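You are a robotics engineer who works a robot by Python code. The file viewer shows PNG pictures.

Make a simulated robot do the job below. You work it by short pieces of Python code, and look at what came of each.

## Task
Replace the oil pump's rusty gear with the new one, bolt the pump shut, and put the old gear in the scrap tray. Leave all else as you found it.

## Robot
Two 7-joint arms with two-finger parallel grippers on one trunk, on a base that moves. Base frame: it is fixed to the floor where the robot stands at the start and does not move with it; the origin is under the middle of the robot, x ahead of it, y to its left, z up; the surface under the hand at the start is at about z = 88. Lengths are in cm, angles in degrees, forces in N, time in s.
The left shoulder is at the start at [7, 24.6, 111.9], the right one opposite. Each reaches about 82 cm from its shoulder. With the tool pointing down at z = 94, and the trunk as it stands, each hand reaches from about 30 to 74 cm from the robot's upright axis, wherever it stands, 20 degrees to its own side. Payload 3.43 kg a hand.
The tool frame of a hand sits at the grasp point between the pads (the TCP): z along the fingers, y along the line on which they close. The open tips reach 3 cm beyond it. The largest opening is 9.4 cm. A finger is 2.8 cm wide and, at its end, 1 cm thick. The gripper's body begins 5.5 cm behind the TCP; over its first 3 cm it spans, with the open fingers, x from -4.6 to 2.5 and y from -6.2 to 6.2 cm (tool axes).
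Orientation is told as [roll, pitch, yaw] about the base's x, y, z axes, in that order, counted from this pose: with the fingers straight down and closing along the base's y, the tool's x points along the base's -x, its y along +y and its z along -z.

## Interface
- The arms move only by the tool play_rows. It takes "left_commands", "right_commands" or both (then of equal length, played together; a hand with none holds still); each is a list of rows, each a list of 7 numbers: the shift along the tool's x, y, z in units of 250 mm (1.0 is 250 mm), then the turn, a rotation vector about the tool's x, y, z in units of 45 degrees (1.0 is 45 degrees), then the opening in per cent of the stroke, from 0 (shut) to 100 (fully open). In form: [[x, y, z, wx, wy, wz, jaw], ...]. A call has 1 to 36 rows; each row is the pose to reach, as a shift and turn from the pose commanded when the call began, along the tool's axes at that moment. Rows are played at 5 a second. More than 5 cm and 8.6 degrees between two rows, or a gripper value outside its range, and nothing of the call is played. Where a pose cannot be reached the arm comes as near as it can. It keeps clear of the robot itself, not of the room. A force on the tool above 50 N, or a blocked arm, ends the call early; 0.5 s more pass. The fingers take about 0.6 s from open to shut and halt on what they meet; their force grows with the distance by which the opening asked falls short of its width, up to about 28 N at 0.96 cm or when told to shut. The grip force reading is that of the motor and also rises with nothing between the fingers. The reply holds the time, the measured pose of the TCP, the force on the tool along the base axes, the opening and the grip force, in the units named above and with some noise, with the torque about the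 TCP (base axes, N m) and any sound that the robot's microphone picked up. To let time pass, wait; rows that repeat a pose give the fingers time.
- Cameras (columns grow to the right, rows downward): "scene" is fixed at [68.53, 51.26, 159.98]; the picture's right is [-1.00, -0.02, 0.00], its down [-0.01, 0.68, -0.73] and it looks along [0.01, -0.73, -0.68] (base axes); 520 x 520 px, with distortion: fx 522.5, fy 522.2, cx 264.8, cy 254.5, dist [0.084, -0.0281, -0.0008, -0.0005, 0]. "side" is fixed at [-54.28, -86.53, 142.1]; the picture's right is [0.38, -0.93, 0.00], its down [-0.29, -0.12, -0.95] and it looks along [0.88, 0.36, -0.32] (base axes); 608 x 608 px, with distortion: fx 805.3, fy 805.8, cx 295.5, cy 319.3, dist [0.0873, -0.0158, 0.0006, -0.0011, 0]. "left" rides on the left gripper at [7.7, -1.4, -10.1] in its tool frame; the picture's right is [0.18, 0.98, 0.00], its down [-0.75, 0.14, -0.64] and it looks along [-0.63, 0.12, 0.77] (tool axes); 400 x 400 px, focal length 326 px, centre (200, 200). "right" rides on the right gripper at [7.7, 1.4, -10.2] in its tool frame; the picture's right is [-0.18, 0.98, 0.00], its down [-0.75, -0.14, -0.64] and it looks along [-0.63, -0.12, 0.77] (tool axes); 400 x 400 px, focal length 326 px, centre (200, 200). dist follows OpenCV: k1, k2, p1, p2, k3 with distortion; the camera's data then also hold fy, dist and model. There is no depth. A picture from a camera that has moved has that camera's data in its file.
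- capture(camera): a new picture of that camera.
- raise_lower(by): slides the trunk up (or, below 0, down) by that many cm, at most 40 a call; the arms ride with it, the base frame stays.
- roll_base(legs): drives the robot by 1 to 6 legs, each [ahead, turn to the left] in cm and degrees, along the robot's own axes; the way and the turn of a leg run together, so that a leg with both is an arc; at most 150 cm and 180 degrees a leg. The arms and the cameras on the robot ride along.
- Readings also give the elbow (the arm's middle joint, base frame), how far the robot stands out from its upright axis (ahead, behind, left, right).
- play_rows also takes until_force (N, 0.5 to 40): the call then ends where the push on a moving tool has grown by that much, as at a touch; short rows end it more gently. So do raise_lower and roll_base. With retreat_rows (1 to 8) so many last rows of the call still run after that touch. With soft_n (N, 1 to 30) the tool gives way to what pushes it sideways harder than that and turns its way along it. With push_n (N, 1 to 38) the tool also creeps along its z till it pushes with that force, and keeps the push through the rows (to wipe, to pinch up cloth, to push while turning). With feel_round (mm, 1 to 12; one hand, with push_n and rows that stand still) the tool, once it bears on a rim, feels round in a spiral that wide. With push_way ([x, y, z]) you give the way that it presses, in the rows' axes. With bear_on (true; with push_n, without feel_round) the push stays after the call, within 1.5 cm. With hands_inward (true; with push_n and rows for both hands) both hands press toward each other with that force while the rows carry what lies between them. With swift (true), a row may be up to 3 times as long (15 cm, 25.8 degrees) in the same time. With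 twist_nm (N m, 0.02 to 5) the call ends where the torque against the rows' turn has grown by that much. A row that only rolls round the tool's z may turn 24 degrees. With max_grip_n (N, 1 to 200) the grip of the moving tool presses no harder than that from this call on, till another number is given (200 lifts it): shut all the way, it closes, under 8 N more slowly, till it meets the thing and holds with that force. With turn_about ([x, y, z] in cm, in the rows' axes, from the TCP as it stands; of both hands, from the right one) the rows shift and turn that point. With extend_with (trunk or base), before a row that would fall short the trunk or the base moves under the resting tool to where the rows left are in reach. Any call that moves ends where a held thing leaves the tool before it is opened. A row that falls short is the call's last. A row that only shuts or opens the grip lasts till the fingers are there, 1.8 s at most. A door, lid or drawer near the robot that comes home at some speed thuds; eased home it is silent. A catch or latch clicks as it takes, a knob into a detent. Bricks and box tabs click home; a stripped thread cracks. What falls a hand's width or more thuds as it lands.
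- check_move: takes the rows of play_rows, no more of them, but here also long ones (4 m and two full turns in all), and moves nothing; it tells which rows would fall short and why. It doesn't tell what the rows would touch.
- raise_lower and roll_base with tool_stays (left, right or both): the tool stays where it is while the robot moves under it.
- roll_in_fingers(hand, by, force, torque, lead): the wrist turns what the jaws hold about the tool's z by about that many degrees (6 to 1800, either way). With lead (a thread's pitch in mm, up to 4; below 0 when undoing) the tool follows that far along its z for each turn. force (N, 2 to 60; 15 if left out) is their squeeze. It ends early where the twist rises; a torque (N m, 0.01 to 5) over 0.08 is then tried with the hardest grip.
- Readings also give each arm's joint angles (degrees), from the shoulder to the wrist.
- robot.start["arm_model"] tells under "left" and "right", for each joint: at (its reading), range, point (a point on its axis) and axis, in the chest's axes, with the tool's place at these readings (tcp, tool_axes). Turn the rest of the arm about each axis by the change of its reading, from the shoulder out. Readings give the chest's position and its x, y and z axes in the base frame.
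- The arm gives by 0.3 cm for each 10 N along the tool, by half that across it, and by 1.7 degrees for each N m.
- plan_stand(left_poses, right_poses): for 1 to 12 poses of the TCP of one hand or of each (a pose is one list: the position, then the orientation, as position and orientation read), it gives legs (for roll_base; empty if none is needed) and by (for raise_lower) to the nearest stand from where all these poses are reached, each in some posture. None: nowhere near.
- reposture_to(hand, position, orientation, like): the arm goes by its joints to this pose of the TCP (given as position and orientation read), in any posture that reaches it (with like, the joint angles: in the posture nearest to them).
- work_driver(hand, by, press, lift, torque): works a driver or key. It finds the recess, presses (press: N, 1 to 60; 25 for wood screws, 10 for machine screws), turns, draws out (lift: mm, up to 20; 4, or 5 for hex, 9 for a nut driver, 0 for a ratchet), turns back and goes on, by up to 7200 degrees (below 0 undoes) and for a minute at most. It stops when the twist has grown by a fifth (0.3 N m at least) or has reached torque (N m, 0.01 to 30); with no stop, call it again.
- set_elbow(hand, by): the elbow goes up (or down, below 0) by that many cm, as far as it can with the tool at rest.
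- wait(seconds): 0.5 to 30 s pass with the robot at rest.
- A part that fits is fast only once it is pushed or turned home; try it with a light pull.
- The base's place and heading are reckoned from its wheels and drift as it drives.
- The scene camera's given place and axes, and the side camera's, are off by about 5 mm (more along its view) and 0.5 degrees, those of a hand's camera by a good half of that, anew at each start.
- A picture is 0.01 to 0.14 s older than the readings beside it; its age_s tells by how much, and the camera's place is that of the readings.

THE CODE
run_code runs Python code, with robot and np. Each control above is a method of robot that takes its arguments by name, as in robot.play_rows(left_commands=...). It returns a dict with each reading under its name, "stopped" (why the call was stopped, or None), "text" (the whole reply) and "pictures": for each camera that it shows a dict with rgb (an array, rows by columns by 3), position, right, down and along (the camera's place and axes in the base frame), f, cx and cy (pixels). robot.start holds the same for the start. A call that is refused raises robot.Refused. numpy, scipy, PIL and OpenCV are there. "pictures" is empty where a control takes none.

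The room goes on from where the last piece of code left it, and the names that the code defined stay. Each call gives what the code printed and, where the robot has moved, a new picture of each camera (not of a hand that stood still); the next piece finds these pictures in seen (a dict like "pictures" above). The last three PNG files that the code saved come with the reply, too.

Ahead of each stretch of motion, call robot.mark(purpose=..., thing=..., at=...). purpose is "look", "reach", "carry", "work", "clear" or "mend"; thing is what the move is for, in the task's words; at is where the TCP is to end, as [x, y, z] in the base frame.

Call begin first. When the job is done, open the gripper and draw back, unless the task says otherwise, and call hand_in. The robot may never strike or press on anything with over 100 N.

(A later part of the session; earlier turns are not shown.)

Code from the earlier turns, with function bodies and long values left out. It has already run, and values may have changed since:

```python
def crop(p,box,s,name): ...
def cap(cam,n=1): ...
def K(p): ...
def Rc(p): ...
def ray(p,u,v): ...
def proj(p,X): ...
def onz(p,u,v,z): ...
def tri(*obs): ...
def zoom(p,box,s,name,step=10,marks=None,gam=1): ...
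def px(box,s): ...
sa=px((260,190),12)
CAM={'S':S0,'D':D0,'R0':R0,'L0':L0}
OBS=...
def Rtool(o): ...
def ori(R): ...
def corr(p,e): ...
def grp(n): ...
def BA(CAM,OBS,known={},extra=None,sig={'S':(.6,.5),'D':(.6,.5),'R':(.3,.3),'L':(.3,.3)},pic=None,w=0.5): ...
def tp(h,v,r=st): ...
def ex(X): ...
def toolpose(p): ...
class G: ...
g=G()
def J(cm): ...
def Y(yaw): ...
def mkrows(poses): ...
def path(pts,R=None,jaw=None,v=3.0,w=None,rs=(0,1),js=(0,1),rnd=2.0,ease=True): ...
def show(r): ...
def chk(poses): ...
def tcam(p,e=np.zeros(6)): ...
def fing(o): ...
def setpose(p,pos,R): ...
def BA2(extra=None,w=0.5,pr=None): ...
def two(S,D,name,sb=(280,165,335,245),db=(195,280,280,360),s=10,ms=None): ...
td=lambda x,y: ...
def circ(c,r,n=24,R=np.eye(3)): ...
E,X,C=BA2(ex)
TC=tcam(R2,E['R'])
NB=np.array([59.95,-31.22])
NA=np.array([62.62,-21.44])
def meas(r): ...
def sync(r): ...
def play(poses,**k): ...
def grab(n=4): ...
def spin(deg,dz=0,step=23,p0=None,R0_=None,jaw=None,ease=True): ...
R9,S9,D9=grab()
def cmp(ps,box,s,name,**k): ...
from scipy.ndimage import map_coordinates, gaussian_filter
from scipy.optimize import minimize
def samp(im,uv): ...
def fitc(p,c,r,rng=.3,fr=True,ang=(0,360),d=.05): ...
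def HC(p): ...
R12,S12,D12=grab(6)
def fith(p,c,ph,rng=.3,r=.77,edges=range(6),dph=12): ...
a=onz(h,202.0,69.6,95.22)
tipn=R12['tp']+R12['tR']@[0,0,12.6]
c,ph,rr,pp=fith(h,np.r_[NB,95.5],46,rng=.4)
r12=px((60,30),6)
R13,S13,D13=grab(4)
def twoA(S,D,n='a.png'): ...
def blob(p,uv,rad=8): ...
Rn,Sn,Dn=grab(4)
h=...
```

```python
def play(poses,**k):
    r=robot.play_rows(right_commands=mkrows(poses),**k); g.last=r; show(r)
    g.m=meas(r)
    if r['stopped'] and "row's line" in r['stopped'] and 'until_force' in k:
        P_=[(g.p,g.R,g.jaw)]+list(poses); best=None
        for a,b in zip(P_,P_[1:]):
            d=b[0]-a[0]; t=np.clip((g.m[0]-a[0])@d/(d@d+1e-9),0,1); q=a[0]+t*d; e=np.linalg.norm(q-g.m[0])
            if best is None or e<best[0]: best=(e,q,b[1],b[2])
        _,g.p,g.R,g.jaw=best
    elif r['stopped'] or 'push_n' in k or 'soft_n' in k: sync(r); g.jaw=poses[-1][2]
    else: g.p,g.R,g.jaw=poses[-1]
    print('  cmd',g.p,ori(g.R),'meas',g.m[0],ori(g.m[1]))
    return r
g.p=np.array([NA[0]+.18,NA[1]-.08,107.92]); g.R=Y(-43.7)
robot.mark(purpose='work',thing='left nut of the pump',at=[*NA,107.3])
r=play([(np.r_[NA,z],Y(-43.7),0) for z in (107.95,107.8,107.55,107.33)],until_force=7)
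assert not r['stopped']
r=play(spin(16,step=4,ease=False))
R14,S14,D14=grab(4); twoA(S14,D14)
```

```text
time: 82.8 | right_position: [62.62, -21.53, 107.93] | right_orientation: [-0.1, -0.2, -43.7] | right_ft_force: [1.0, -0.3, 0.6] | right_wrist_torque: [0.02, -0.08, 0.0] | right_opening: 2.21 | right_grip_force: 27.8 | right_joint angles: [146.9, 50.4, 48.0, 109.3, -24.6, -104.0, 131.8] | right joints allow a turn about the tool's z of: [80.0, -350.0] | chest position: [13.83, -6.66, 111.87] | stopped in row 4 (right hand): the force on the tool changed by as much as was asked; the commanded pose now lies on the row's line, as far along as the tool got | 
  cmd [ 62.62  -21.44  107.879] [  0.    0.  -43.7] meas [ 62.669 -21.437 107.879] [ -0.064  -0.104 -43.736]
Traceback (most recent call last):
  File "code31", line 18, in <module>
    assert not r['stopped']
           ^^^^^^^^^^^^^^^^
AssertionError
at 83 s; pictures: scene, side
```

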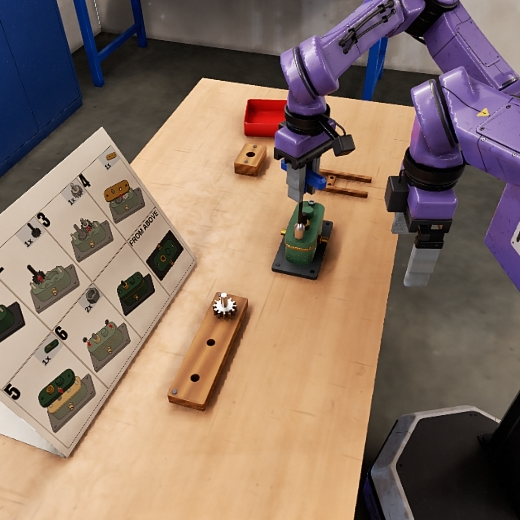

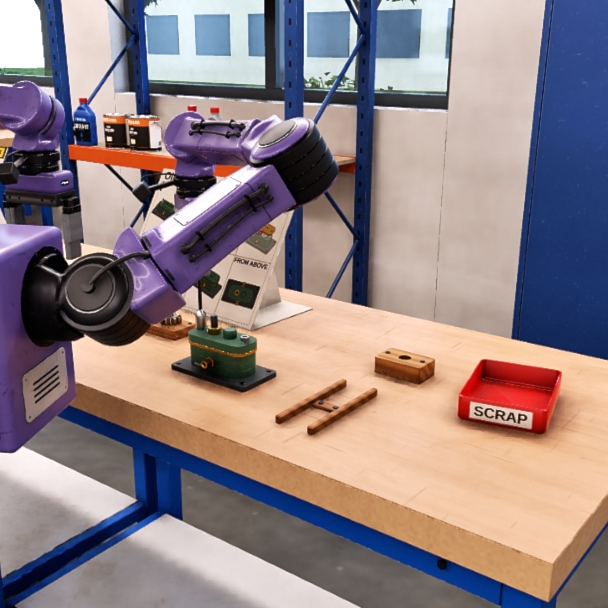

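```python
R14,S14,D14=grab(6); twoA(S14,D14)
for p in (R14,):
    h=HC(p); print(p['tp'],fitc(h,X['p_nearB'],.4)[0],fitc(h,[66.5,-20.1,88.85],.42)[0],fith(h,np.r_[NB,95.5],45)[0],p['tp']+p['tR']@[0,0,12.6])
print(fith(HC(R12),[62.727,-21.471,95.22],46,edges=[0,1],rng=.1)[:3])
cmp([R9,R12,R14],(178,55,220,108),11,'b.png',marks=proj(TC,circ([0,0,12.6],.98)+circ([0,0,10.6],.98)),gam=.7)
```

```text
[ 62.669 -21.437 107.879] [ 55.989 -32.591  88.853] [ 66.393 -20.078  88.85 ] [ 59.877 -31.296  95.5  ] [ 62.676 -21.463  95.279]
(array([ 62.723, -21.472,  95.22 ]), np.float64(46.0738293166086), np.float64(0.7644310239696588))
at 83 s; pictures: a.png, b.png
```

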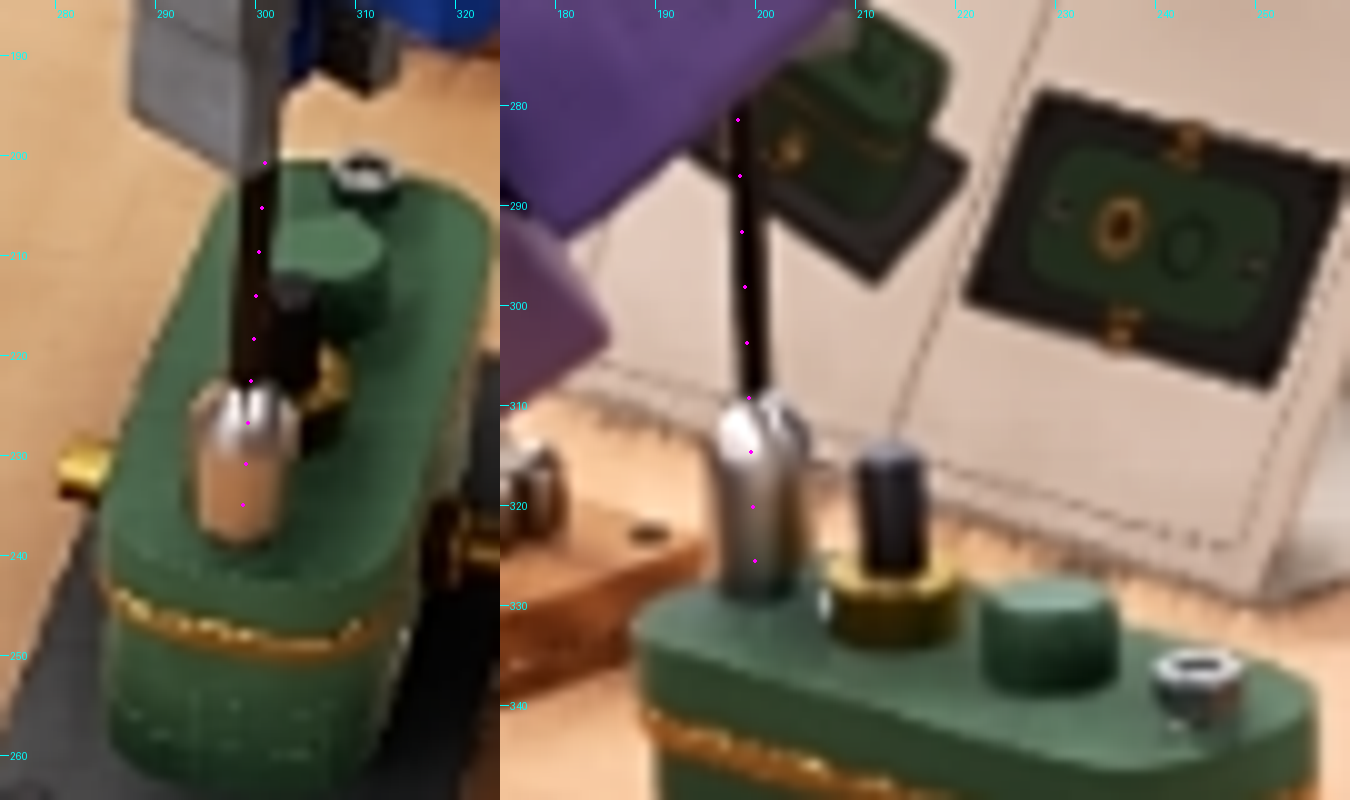

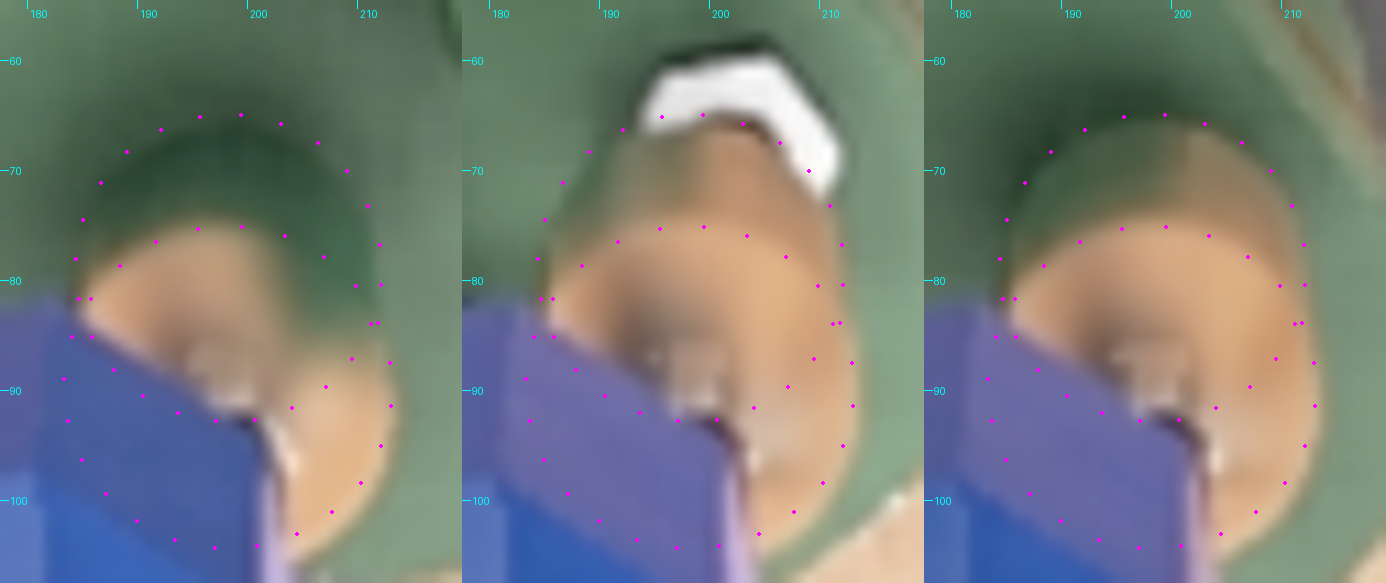

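```python
g.p=np.array([NA[0]+.1,NA[1],107.9])
robot.mark(purpose='work',thing='left nut of the pump',at=[*NA,107.3])
r=play([(np.r_[NA,107.93],Y(a),0) for a in (-45,-46,-46,-45,-44,-43)],push_n=5)
R14,S14,D14=grab(4); twoA(S14,D14)
```

```text
time: 84.6 | right_position: [62.51, -21.48, 107.92] | right_orientation: [0.4, -0.4, -43.2] | right_ft_force: [2.3, 0.4, 5.2] | right_wrist_torque: [0.01, -0.06, 0.0] | right_opening: 2.21 | right_grip_force: 27.9 | right_joint angles: [147.3, 50.7, 47.7, 109.9, -25.2, -103.5, 131.4] | right joints allow a turn about the tool's z of: [80.0, -350.0] | chest position: [13.79, -6.64, 111.88] | 
sync [ 62.551 -21.399 107.755] [  0.289  -0.225 -43.331]
  cmd [ 62.551 -21.399 107.755] [  0.289  -0.225 -43.331] meas [ 62.585 -21.393 107.911] [  0.372  -0.288 -43.332]
at 85 s; pictures: scene, side, a.png
```

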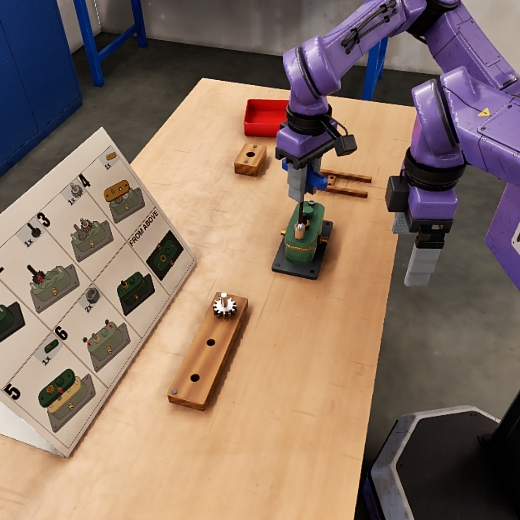

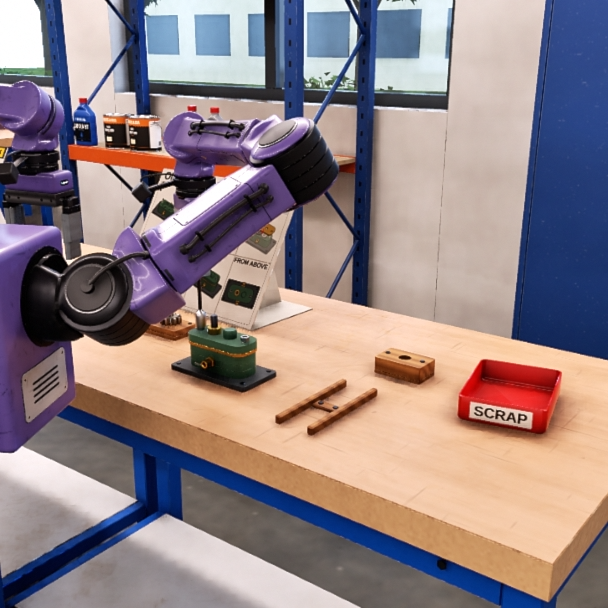

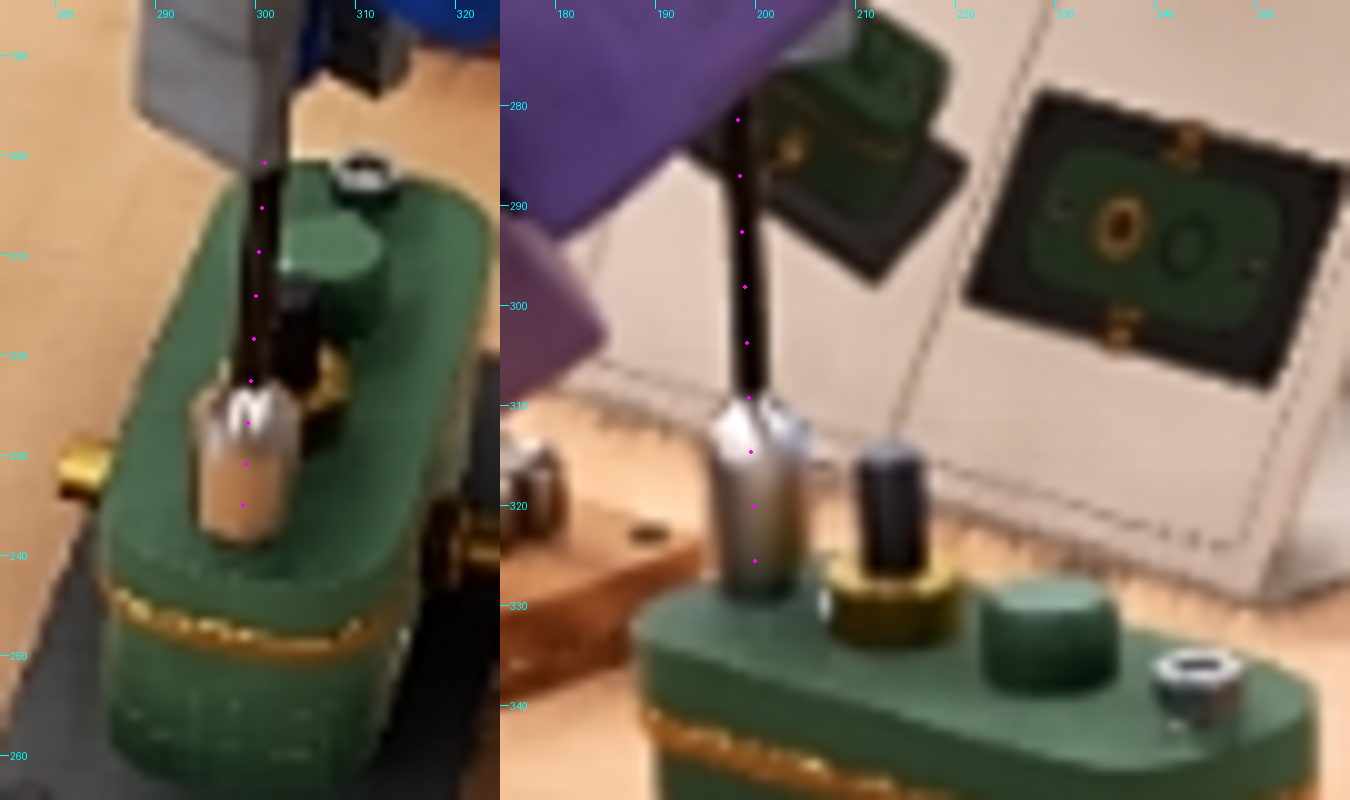

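```python
def locA(p):
    h=HC(p); d=np.array([fitc(h,X['p_nearB'],.4)[0]-[56.142,-32.641,88.853],fitc(h,[66.5,-20.1,88.85],.42)[0]-[66.557,-20.082,88.85],fith(h,np.r_[NB,95.5],45)[0]-[60.034,-31.345,95.5]])
    a=np.array([62.725,-21.472,95.22])+d.mean(0); t=p['tp']+p['tR']@[-.02,.03,12.6]; print(d[:,:2].ravel(),'nut-tip',a-t,'nut-tcp',a-p['tp'])
locA(R14)
g.p=np.r_[NA,107.76]; g.R=Y(-43)
robot.mark(purpose='work',thing='left nut of the pump',at=[*NA,107.3])
r=play([(np.r_[NA,108.02],Y(-44.5),0)])
R14,S14,D14=grab(4); twoA(S14,D14); locA(R14)
```

```text
[-0.076  0.116 -0.022  0.101 -0.082  0.103] nut-tip [-0.058  0.003 -0.092] nut-tcp [  0.08    0.028 -12.691]
time: 85.4 | right_position: [62.49, -21.35, 108.17] | right_orientation: [0.1, -0.1, -44.6] | right_ft_force: [0.2, 0.2, -0.5] | right_wrist_torque: [-0.02, -0.01, 0.02] | right_opening: 2.21 | right_grip_force: 28.0 | right_joint angles: [147.7, 50.3, 47.3, 109.7, -24.4, -103.5, 132.7] | right joints allow a turn about the tool's z of: [70.0, -350.0] | chest position: [13.81, -6.65, 111.87] | 
  cmd [ 62.62 -21.44 108.02] [  0.    0.  -44.5] meas [ 62.444 -21.362 108.086] [  0.081  -0.048 -44.692]
[-0.148 -0.007 -0.029  0.014 -0.138 -0.032] nut-tip [ 0.12  -0.131 -0.266] nut-tcp [  0.175  -0.119 -12.866]
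at 85 s; pictures: scene, side, a.png
```

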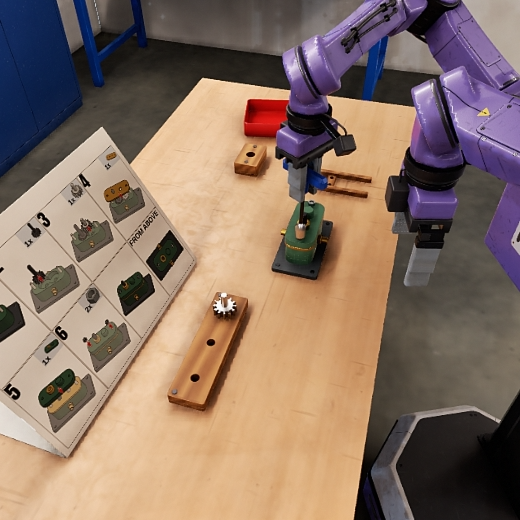

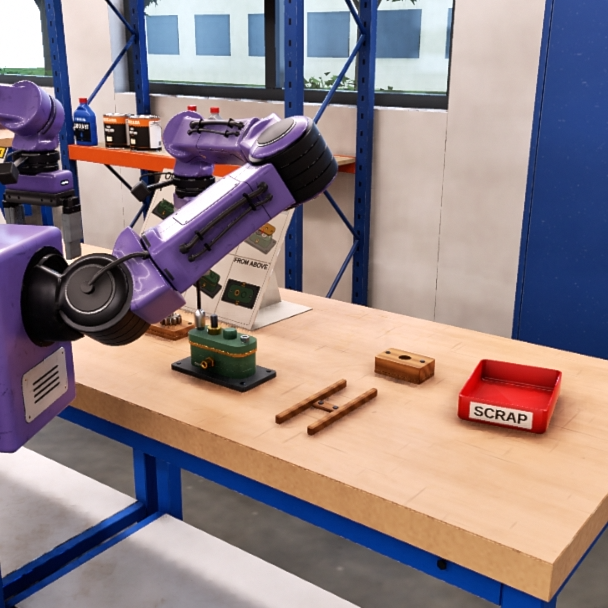

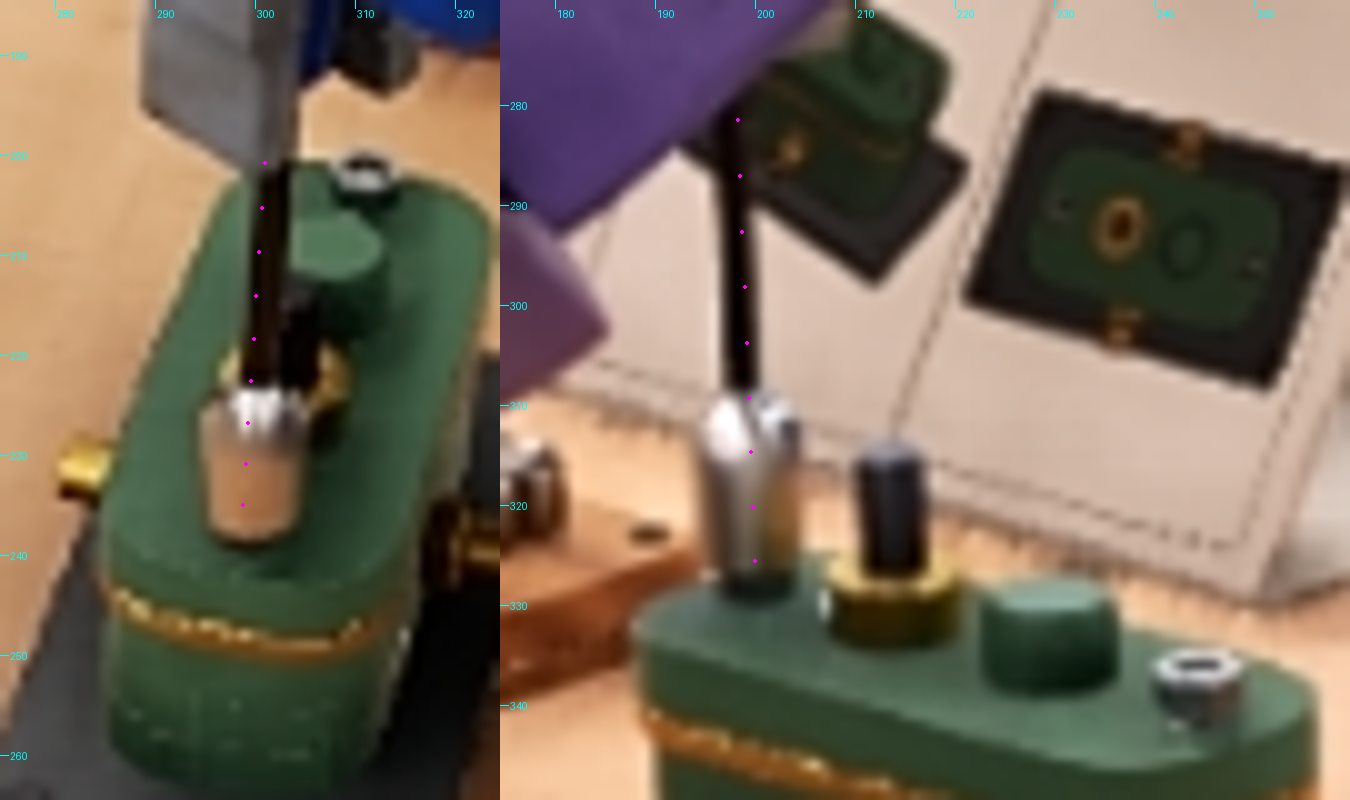

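```python
g.p=np.r_[NA+[-.05,.06],108.05]
robot.mark(purpose='work',thing='left nut of the pump',at=[*NA,107.3])
r=play([(np.r_[NA,107.95],Y(-51),0),(np.r_[NA,107.85],Y(-51),0)]+[(np.r_[NA,107.85],Y(a),0) for a in np.arange(-49,-30,2.)],push_n=6)
R14,S14,D14=grab(4); twoA(S14,D14); locA(R14)
```

```text
time: 88.3 | right_position: [62.43, -21.38, 107.28] | right_orientation: [0.2, -0.5, -31.1] | right_ft_force: [-0.5, -0.3, 4.0] | right_wrist_torque: [-0.04, 0.05, -0.03] | right_opening: 2.21 | right_grip_force: 28.1 | right_joint angles: [146.0, 51.3, 48.5, 110.5, -26.3, -103.2, 119.9] | right joints allow a turn about the tool's z of: [90.0, -340.0] | chest position: [13.69, -6.58, 111.9] | 
sync [ 62.466 -21.359 107.215] [  0.242  -0.464 -31.15 ]
  cmd [ 62.466 -21.359 107.215] [  0.242  -0.464 -31.15 ] meas [ 62.458 -21.363 107.335] [  0.139  -0.426 -31.201]
[-0.178 -0.06  -0.014 -0.055 -0.098 -0.004] nut-tip [ 0.041 -0.141  0.484] nut-tcp [  0.17   -0.148 -12.115]
at 88 s; pictures: scene, right, side, a.png
```

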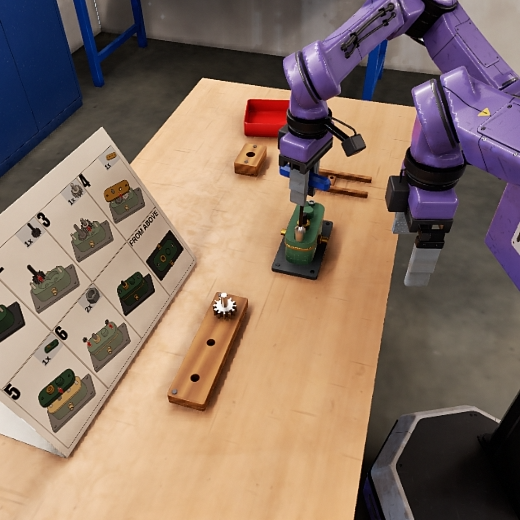

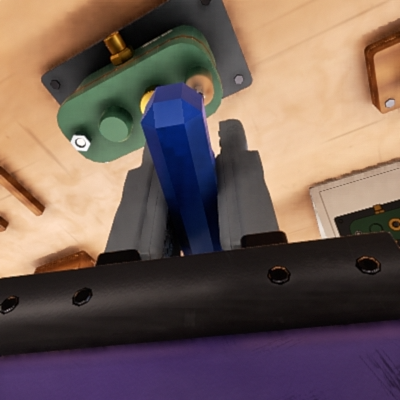

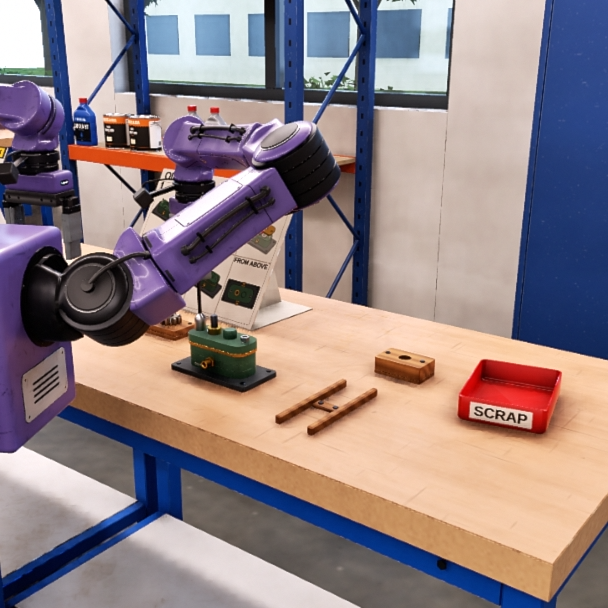

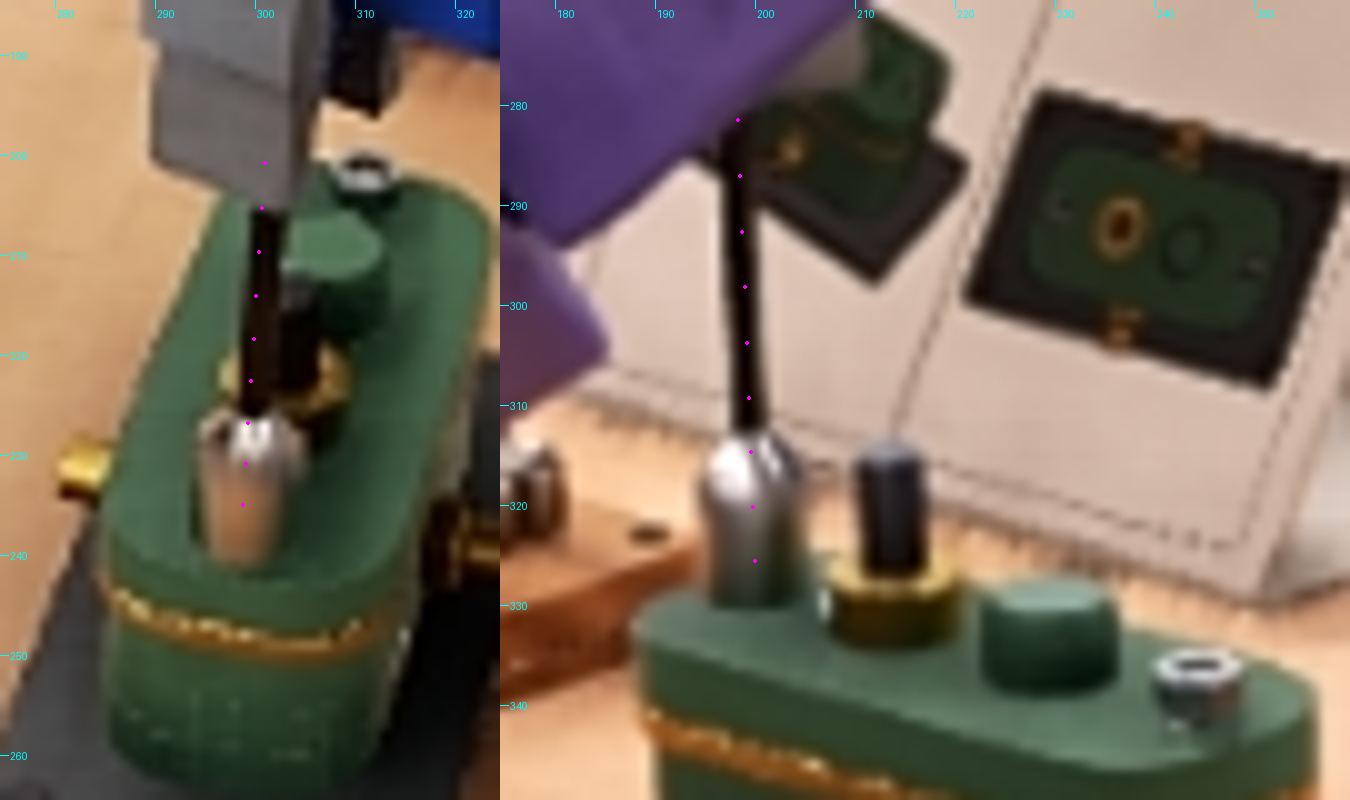

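```python
g.p=np.r_[NA+[-.1,.06],107.22]; g.R=Y(-31)
robot.mark(purpose='work',thing='left nut of the pump',at=[*NA,107.4])
ps=[(np.r_[NA,107.36],Y(-26),0),(np.r_[NA,107.36],Y(-19),0)]; ps+=spin(275,dz=.05,p0=ps[-1][0],R0_=ps[-1][1])
r=play(ps,twist_nm=2.5)
assert not r['stopped']
ps=[(g.p+[0,0,z],g.R,0) for z in (.5,1.2,1.7)]; ps+=spin(-303,p0=ps[-1][0]); ps+=[(np.r_[NA,108.7],ps[-1][1],0),(np.r_[NA,108.35],ps[-1][1],0)]
r=play(ps)
R14,S14,D14=grab(4); twoA(S14,D14); locA(R14)
```

```text
time: 91.9 | right_position: [62.58, -21.62, 107.36] | right_orientation: [-0.1, 0.5, -103.9] | right_ft_force: [-2.6, 2.1, 2.3] | right_wrist_torque: [0.19, 0.21, -0.06] | right_opening: 2.21 | right_grip_force: 28.6 | right_joint angles: [92.7, 57.7, 110.7, 110.0, -23.6, -143.4, -134.2] | right joints allow a turn about the tool's z of: [360.0, -50.0] | chest position: [13.73, -6.57, 112.01] | 
  cmd [ 62.62 -21.44 107.41] [   0.    0. -104.] meas [ 62.685 -21.529 107.289] [  -0.127    0.493 -104.031]
time: 96.3 | right_position: [62.59, -21.6, 108.21] | right_orientation: [0.1, -0.1, -47.0] | right_ft_force: [-0.2, 1.0, -0.8] | right_wrist_torque: [-0.01, 0.01, 0.0] | right_opening: 2.21 | right_grip_force: 28.0 | right_joint angles: [153.8, 46.0, 39.2, 109.2, -22.1, -98.1, 129.0] | right joints allow a turn about the tool's z of: [70.0, -360.0] | chest position: [13.84, -6.6, 111.96] | 
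  cmd [ 62.62 -21.44 108.35] [  0.   0. -47.] meas [ 62.631 -21.521 108.163] [  0.072  -0.018 -47.008]
[-0.185  0.062 -0.187  0.031 -0.193  0.04 ] nut-tip [-0.144  0.079 -0.343] nut-tcp [ -0.094   0.093 -12.943]
at 96 s; pictures: scene, right, side, a.png
```

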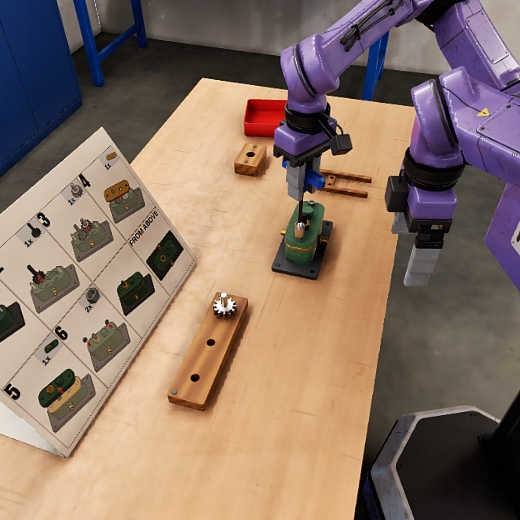

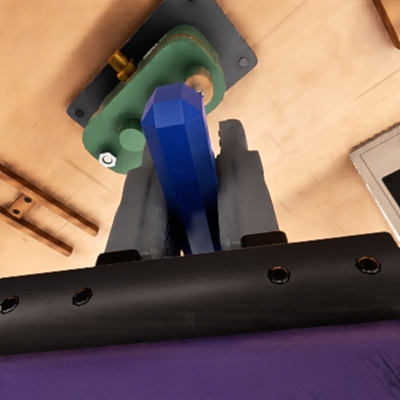

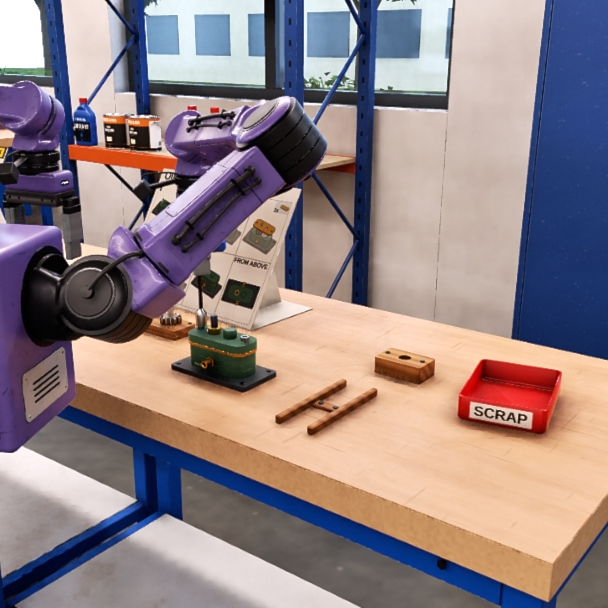

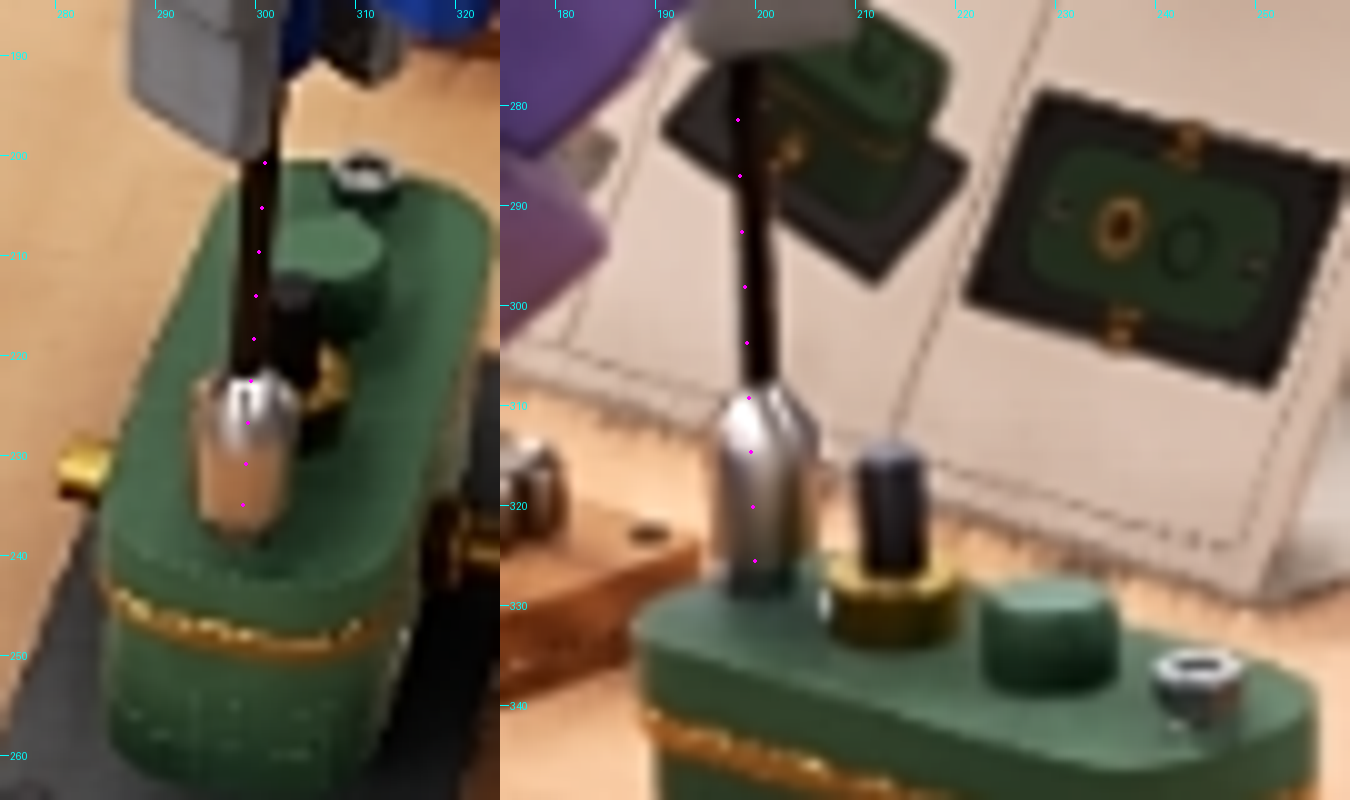

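```python
g.p=np.r_[NA+[.1,-.12],108.27]
robot.mark(purpose='work',thing='left nut of the pump',at=[*NA,107.4])
r=play([(np.r_[NA,108.15],Y(-49),0),(np.r_[NA,107.95],Y(-49),0)]+[(np.r_[NA,107.95],Y(a),0) for a in np.arange(-47,-34,2.)],push_n=5)
assert g.m[0][2]<107.6
g.p=np.r_[NA,g.p[2]]; g.R=Y(-35)
ps=[(np.r_[NA,107.45],Y(-28),0)]; ps+=spin(284,dz=.05,p0=ps[-1][0],R0_=ps[-1][1])
r=play(ps,twist_nm=1.0)
R14,S14,D14=grab(4); twoA(S14,D14)
zoom(R14,(170,45,230,105),16,'b.png',marks=proj(TC,circ([0,0,12.6],.98)+circ([0,0,10.6],.98)))
```

```text
time: 98.6 | right_position: [62.57, -21.43, 108.06] | right_orientation: [0.3, -0.3, -35.1] | right_ft_force: [0.4, 0.2, 3.9] | right_wrist_torque: [-0.01, -0.11, 0.0] | right_opening: 2.21 | right_grip_force: 28.4 | right_joint angles: [152.4, 47.1, 41.0, 109.5, -23.1, -99.0, 118.6] | right joints allow a turn about the tool's z of: [80.0, -340.0] | chest position: [13.79, -6.58, 111.97] | 
sync [ 62.568 -21.434 107.959] [  0.136  -0.115 -35.271]
  cmd [ 62.568 -21.434 107.959] [  0.136  -0.115 -35.271] meas [ 62.574 -21.431 108.076] [  0.23   -0.277 -35.272]
Traceback (most recent call last):
  File "code37", line 5, in <module>
    assert g.m[0][2]<107.6
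           ^^^^^^^^^^^^^^^
AssertionError
at 99 s; pictures: scene, right, side
```

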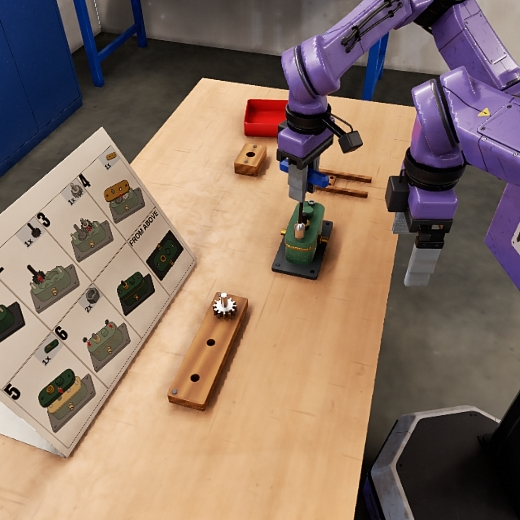

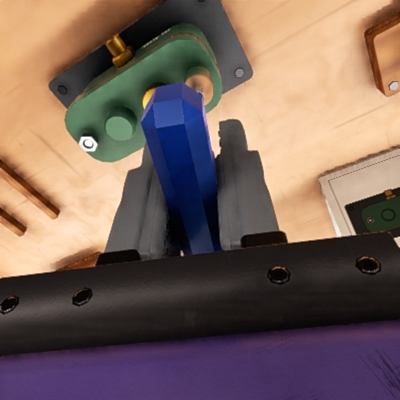

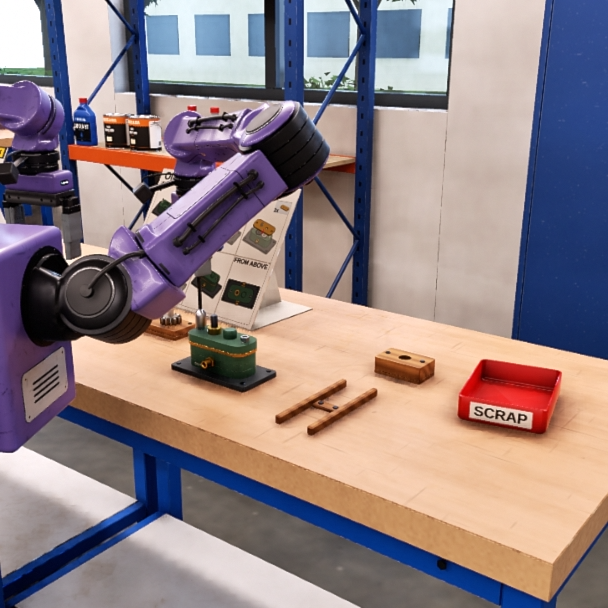

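```python
R14,S14,D14=grab(4); twoA(S14,D14); locA(R14)
zoom(R14,(170,45,230,105),16,'b.png',marks=proj(TC,circ([0,0,12.6],.98)+circ([0,0,10.6],.98)),gam=.7)
```

```text
[-0.125  0.037 -0.021 -0.044 -0.131  0.028] nut-tip [-0.053 -0.052 -0.256] nut-tcp [  0.059  -0.033 -12.856]
at 99 s; pictures: a.png, b.png
```

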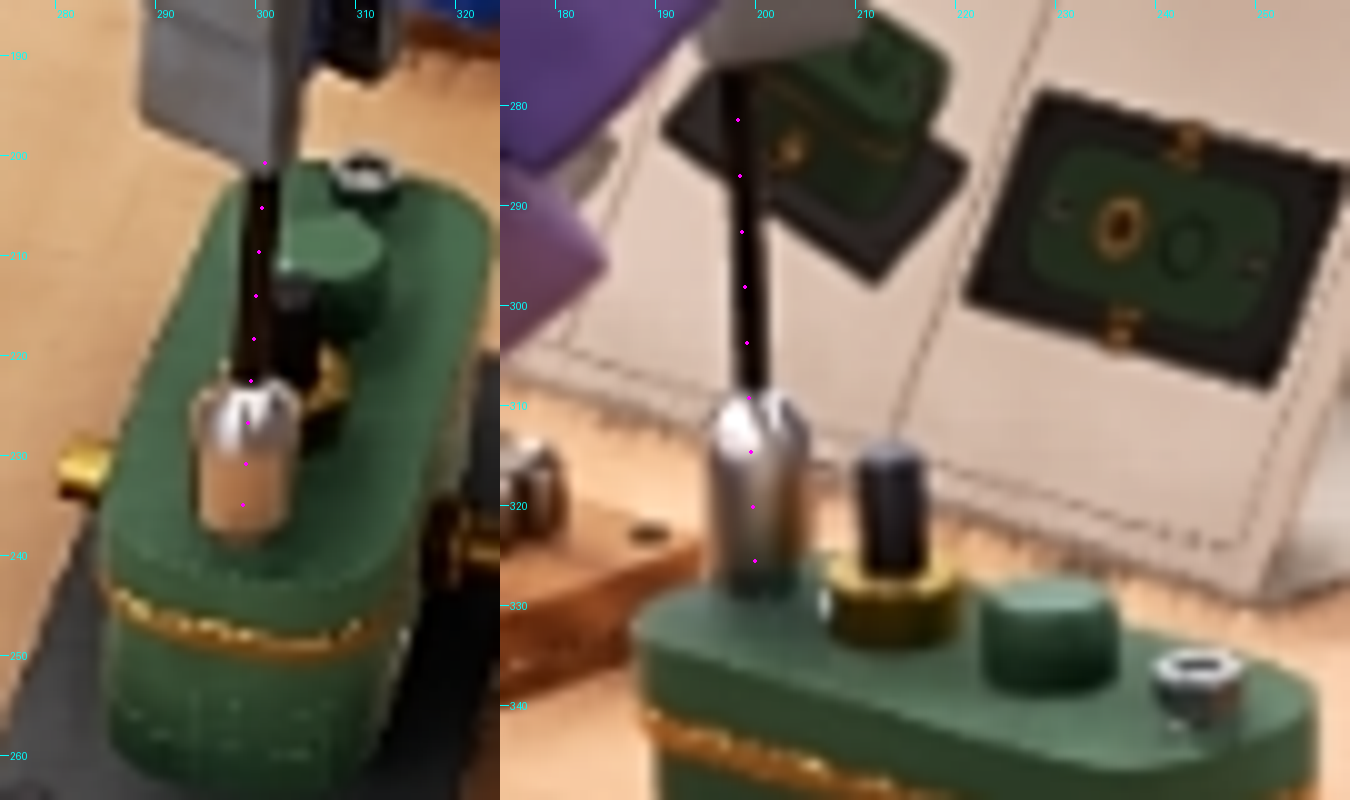

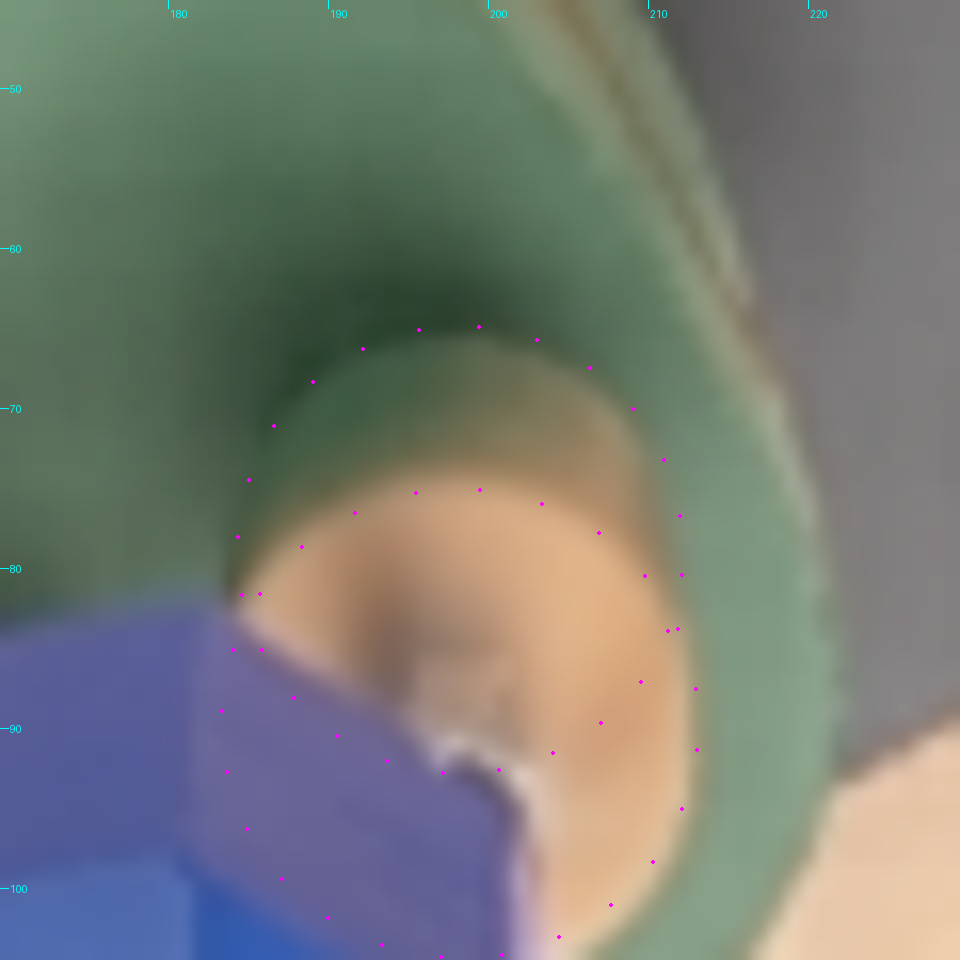

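```python
g.p=np.r_[NA+[-.02,.02],107.96]; g.R=Y(-35)
robot.mark(purpose='work',thing='left nut of the pump',at=[*NA,107.4])
ps=[(np.r_[NA,107.96],Y(a),0) for a in (-27,-19,-11,-4,2,7,11,14,17,20,24,30)]; ps+=spin(226,p0=ps[-1][0],R0_=ps[-1][1],step=20)
r=play(ps,push_n=5)
R14,S14,D14=grab(4); twoA(S14,D14)
zoom(R14,(170,45,230,105),16,'b.png',marks=proj(TC,circ([0,0,12.6],.98)+circ([0,0,10.6],.98)))
```

```text
time: 104.2 | right_position: [62.52, -21.39, 108.11] | right_orientation: [0.0, 0.0, -104.0] | right_ft_force: [0.0, -0.3, 4.7] | right_wrist_torque: [-0.04, 0.06, 0.0] | right_opening: 2.21 | right_grip_force: 28.2 | right_joint angles: [111.7, 58.6, 89.9, 109.3, -25.8, -130.2, -145.3] | right joints allow a turn about the tool's z of: [360.0, -50.0] | chest position: [13.69, -6.65, 111.94] | 
sync [ 62.599 -21.364 107.949] [   0.065    0.041 -104.   ]
  cmd [ 62.599 -21.364 107.949] [   0.065    0.041 -104.   ] meas [ 62.599 -21.368 108.09 ] [  -0.018   -0.05  -104.   ]
at 104 s; pictures: scene, right, side, a.png, b.png
```

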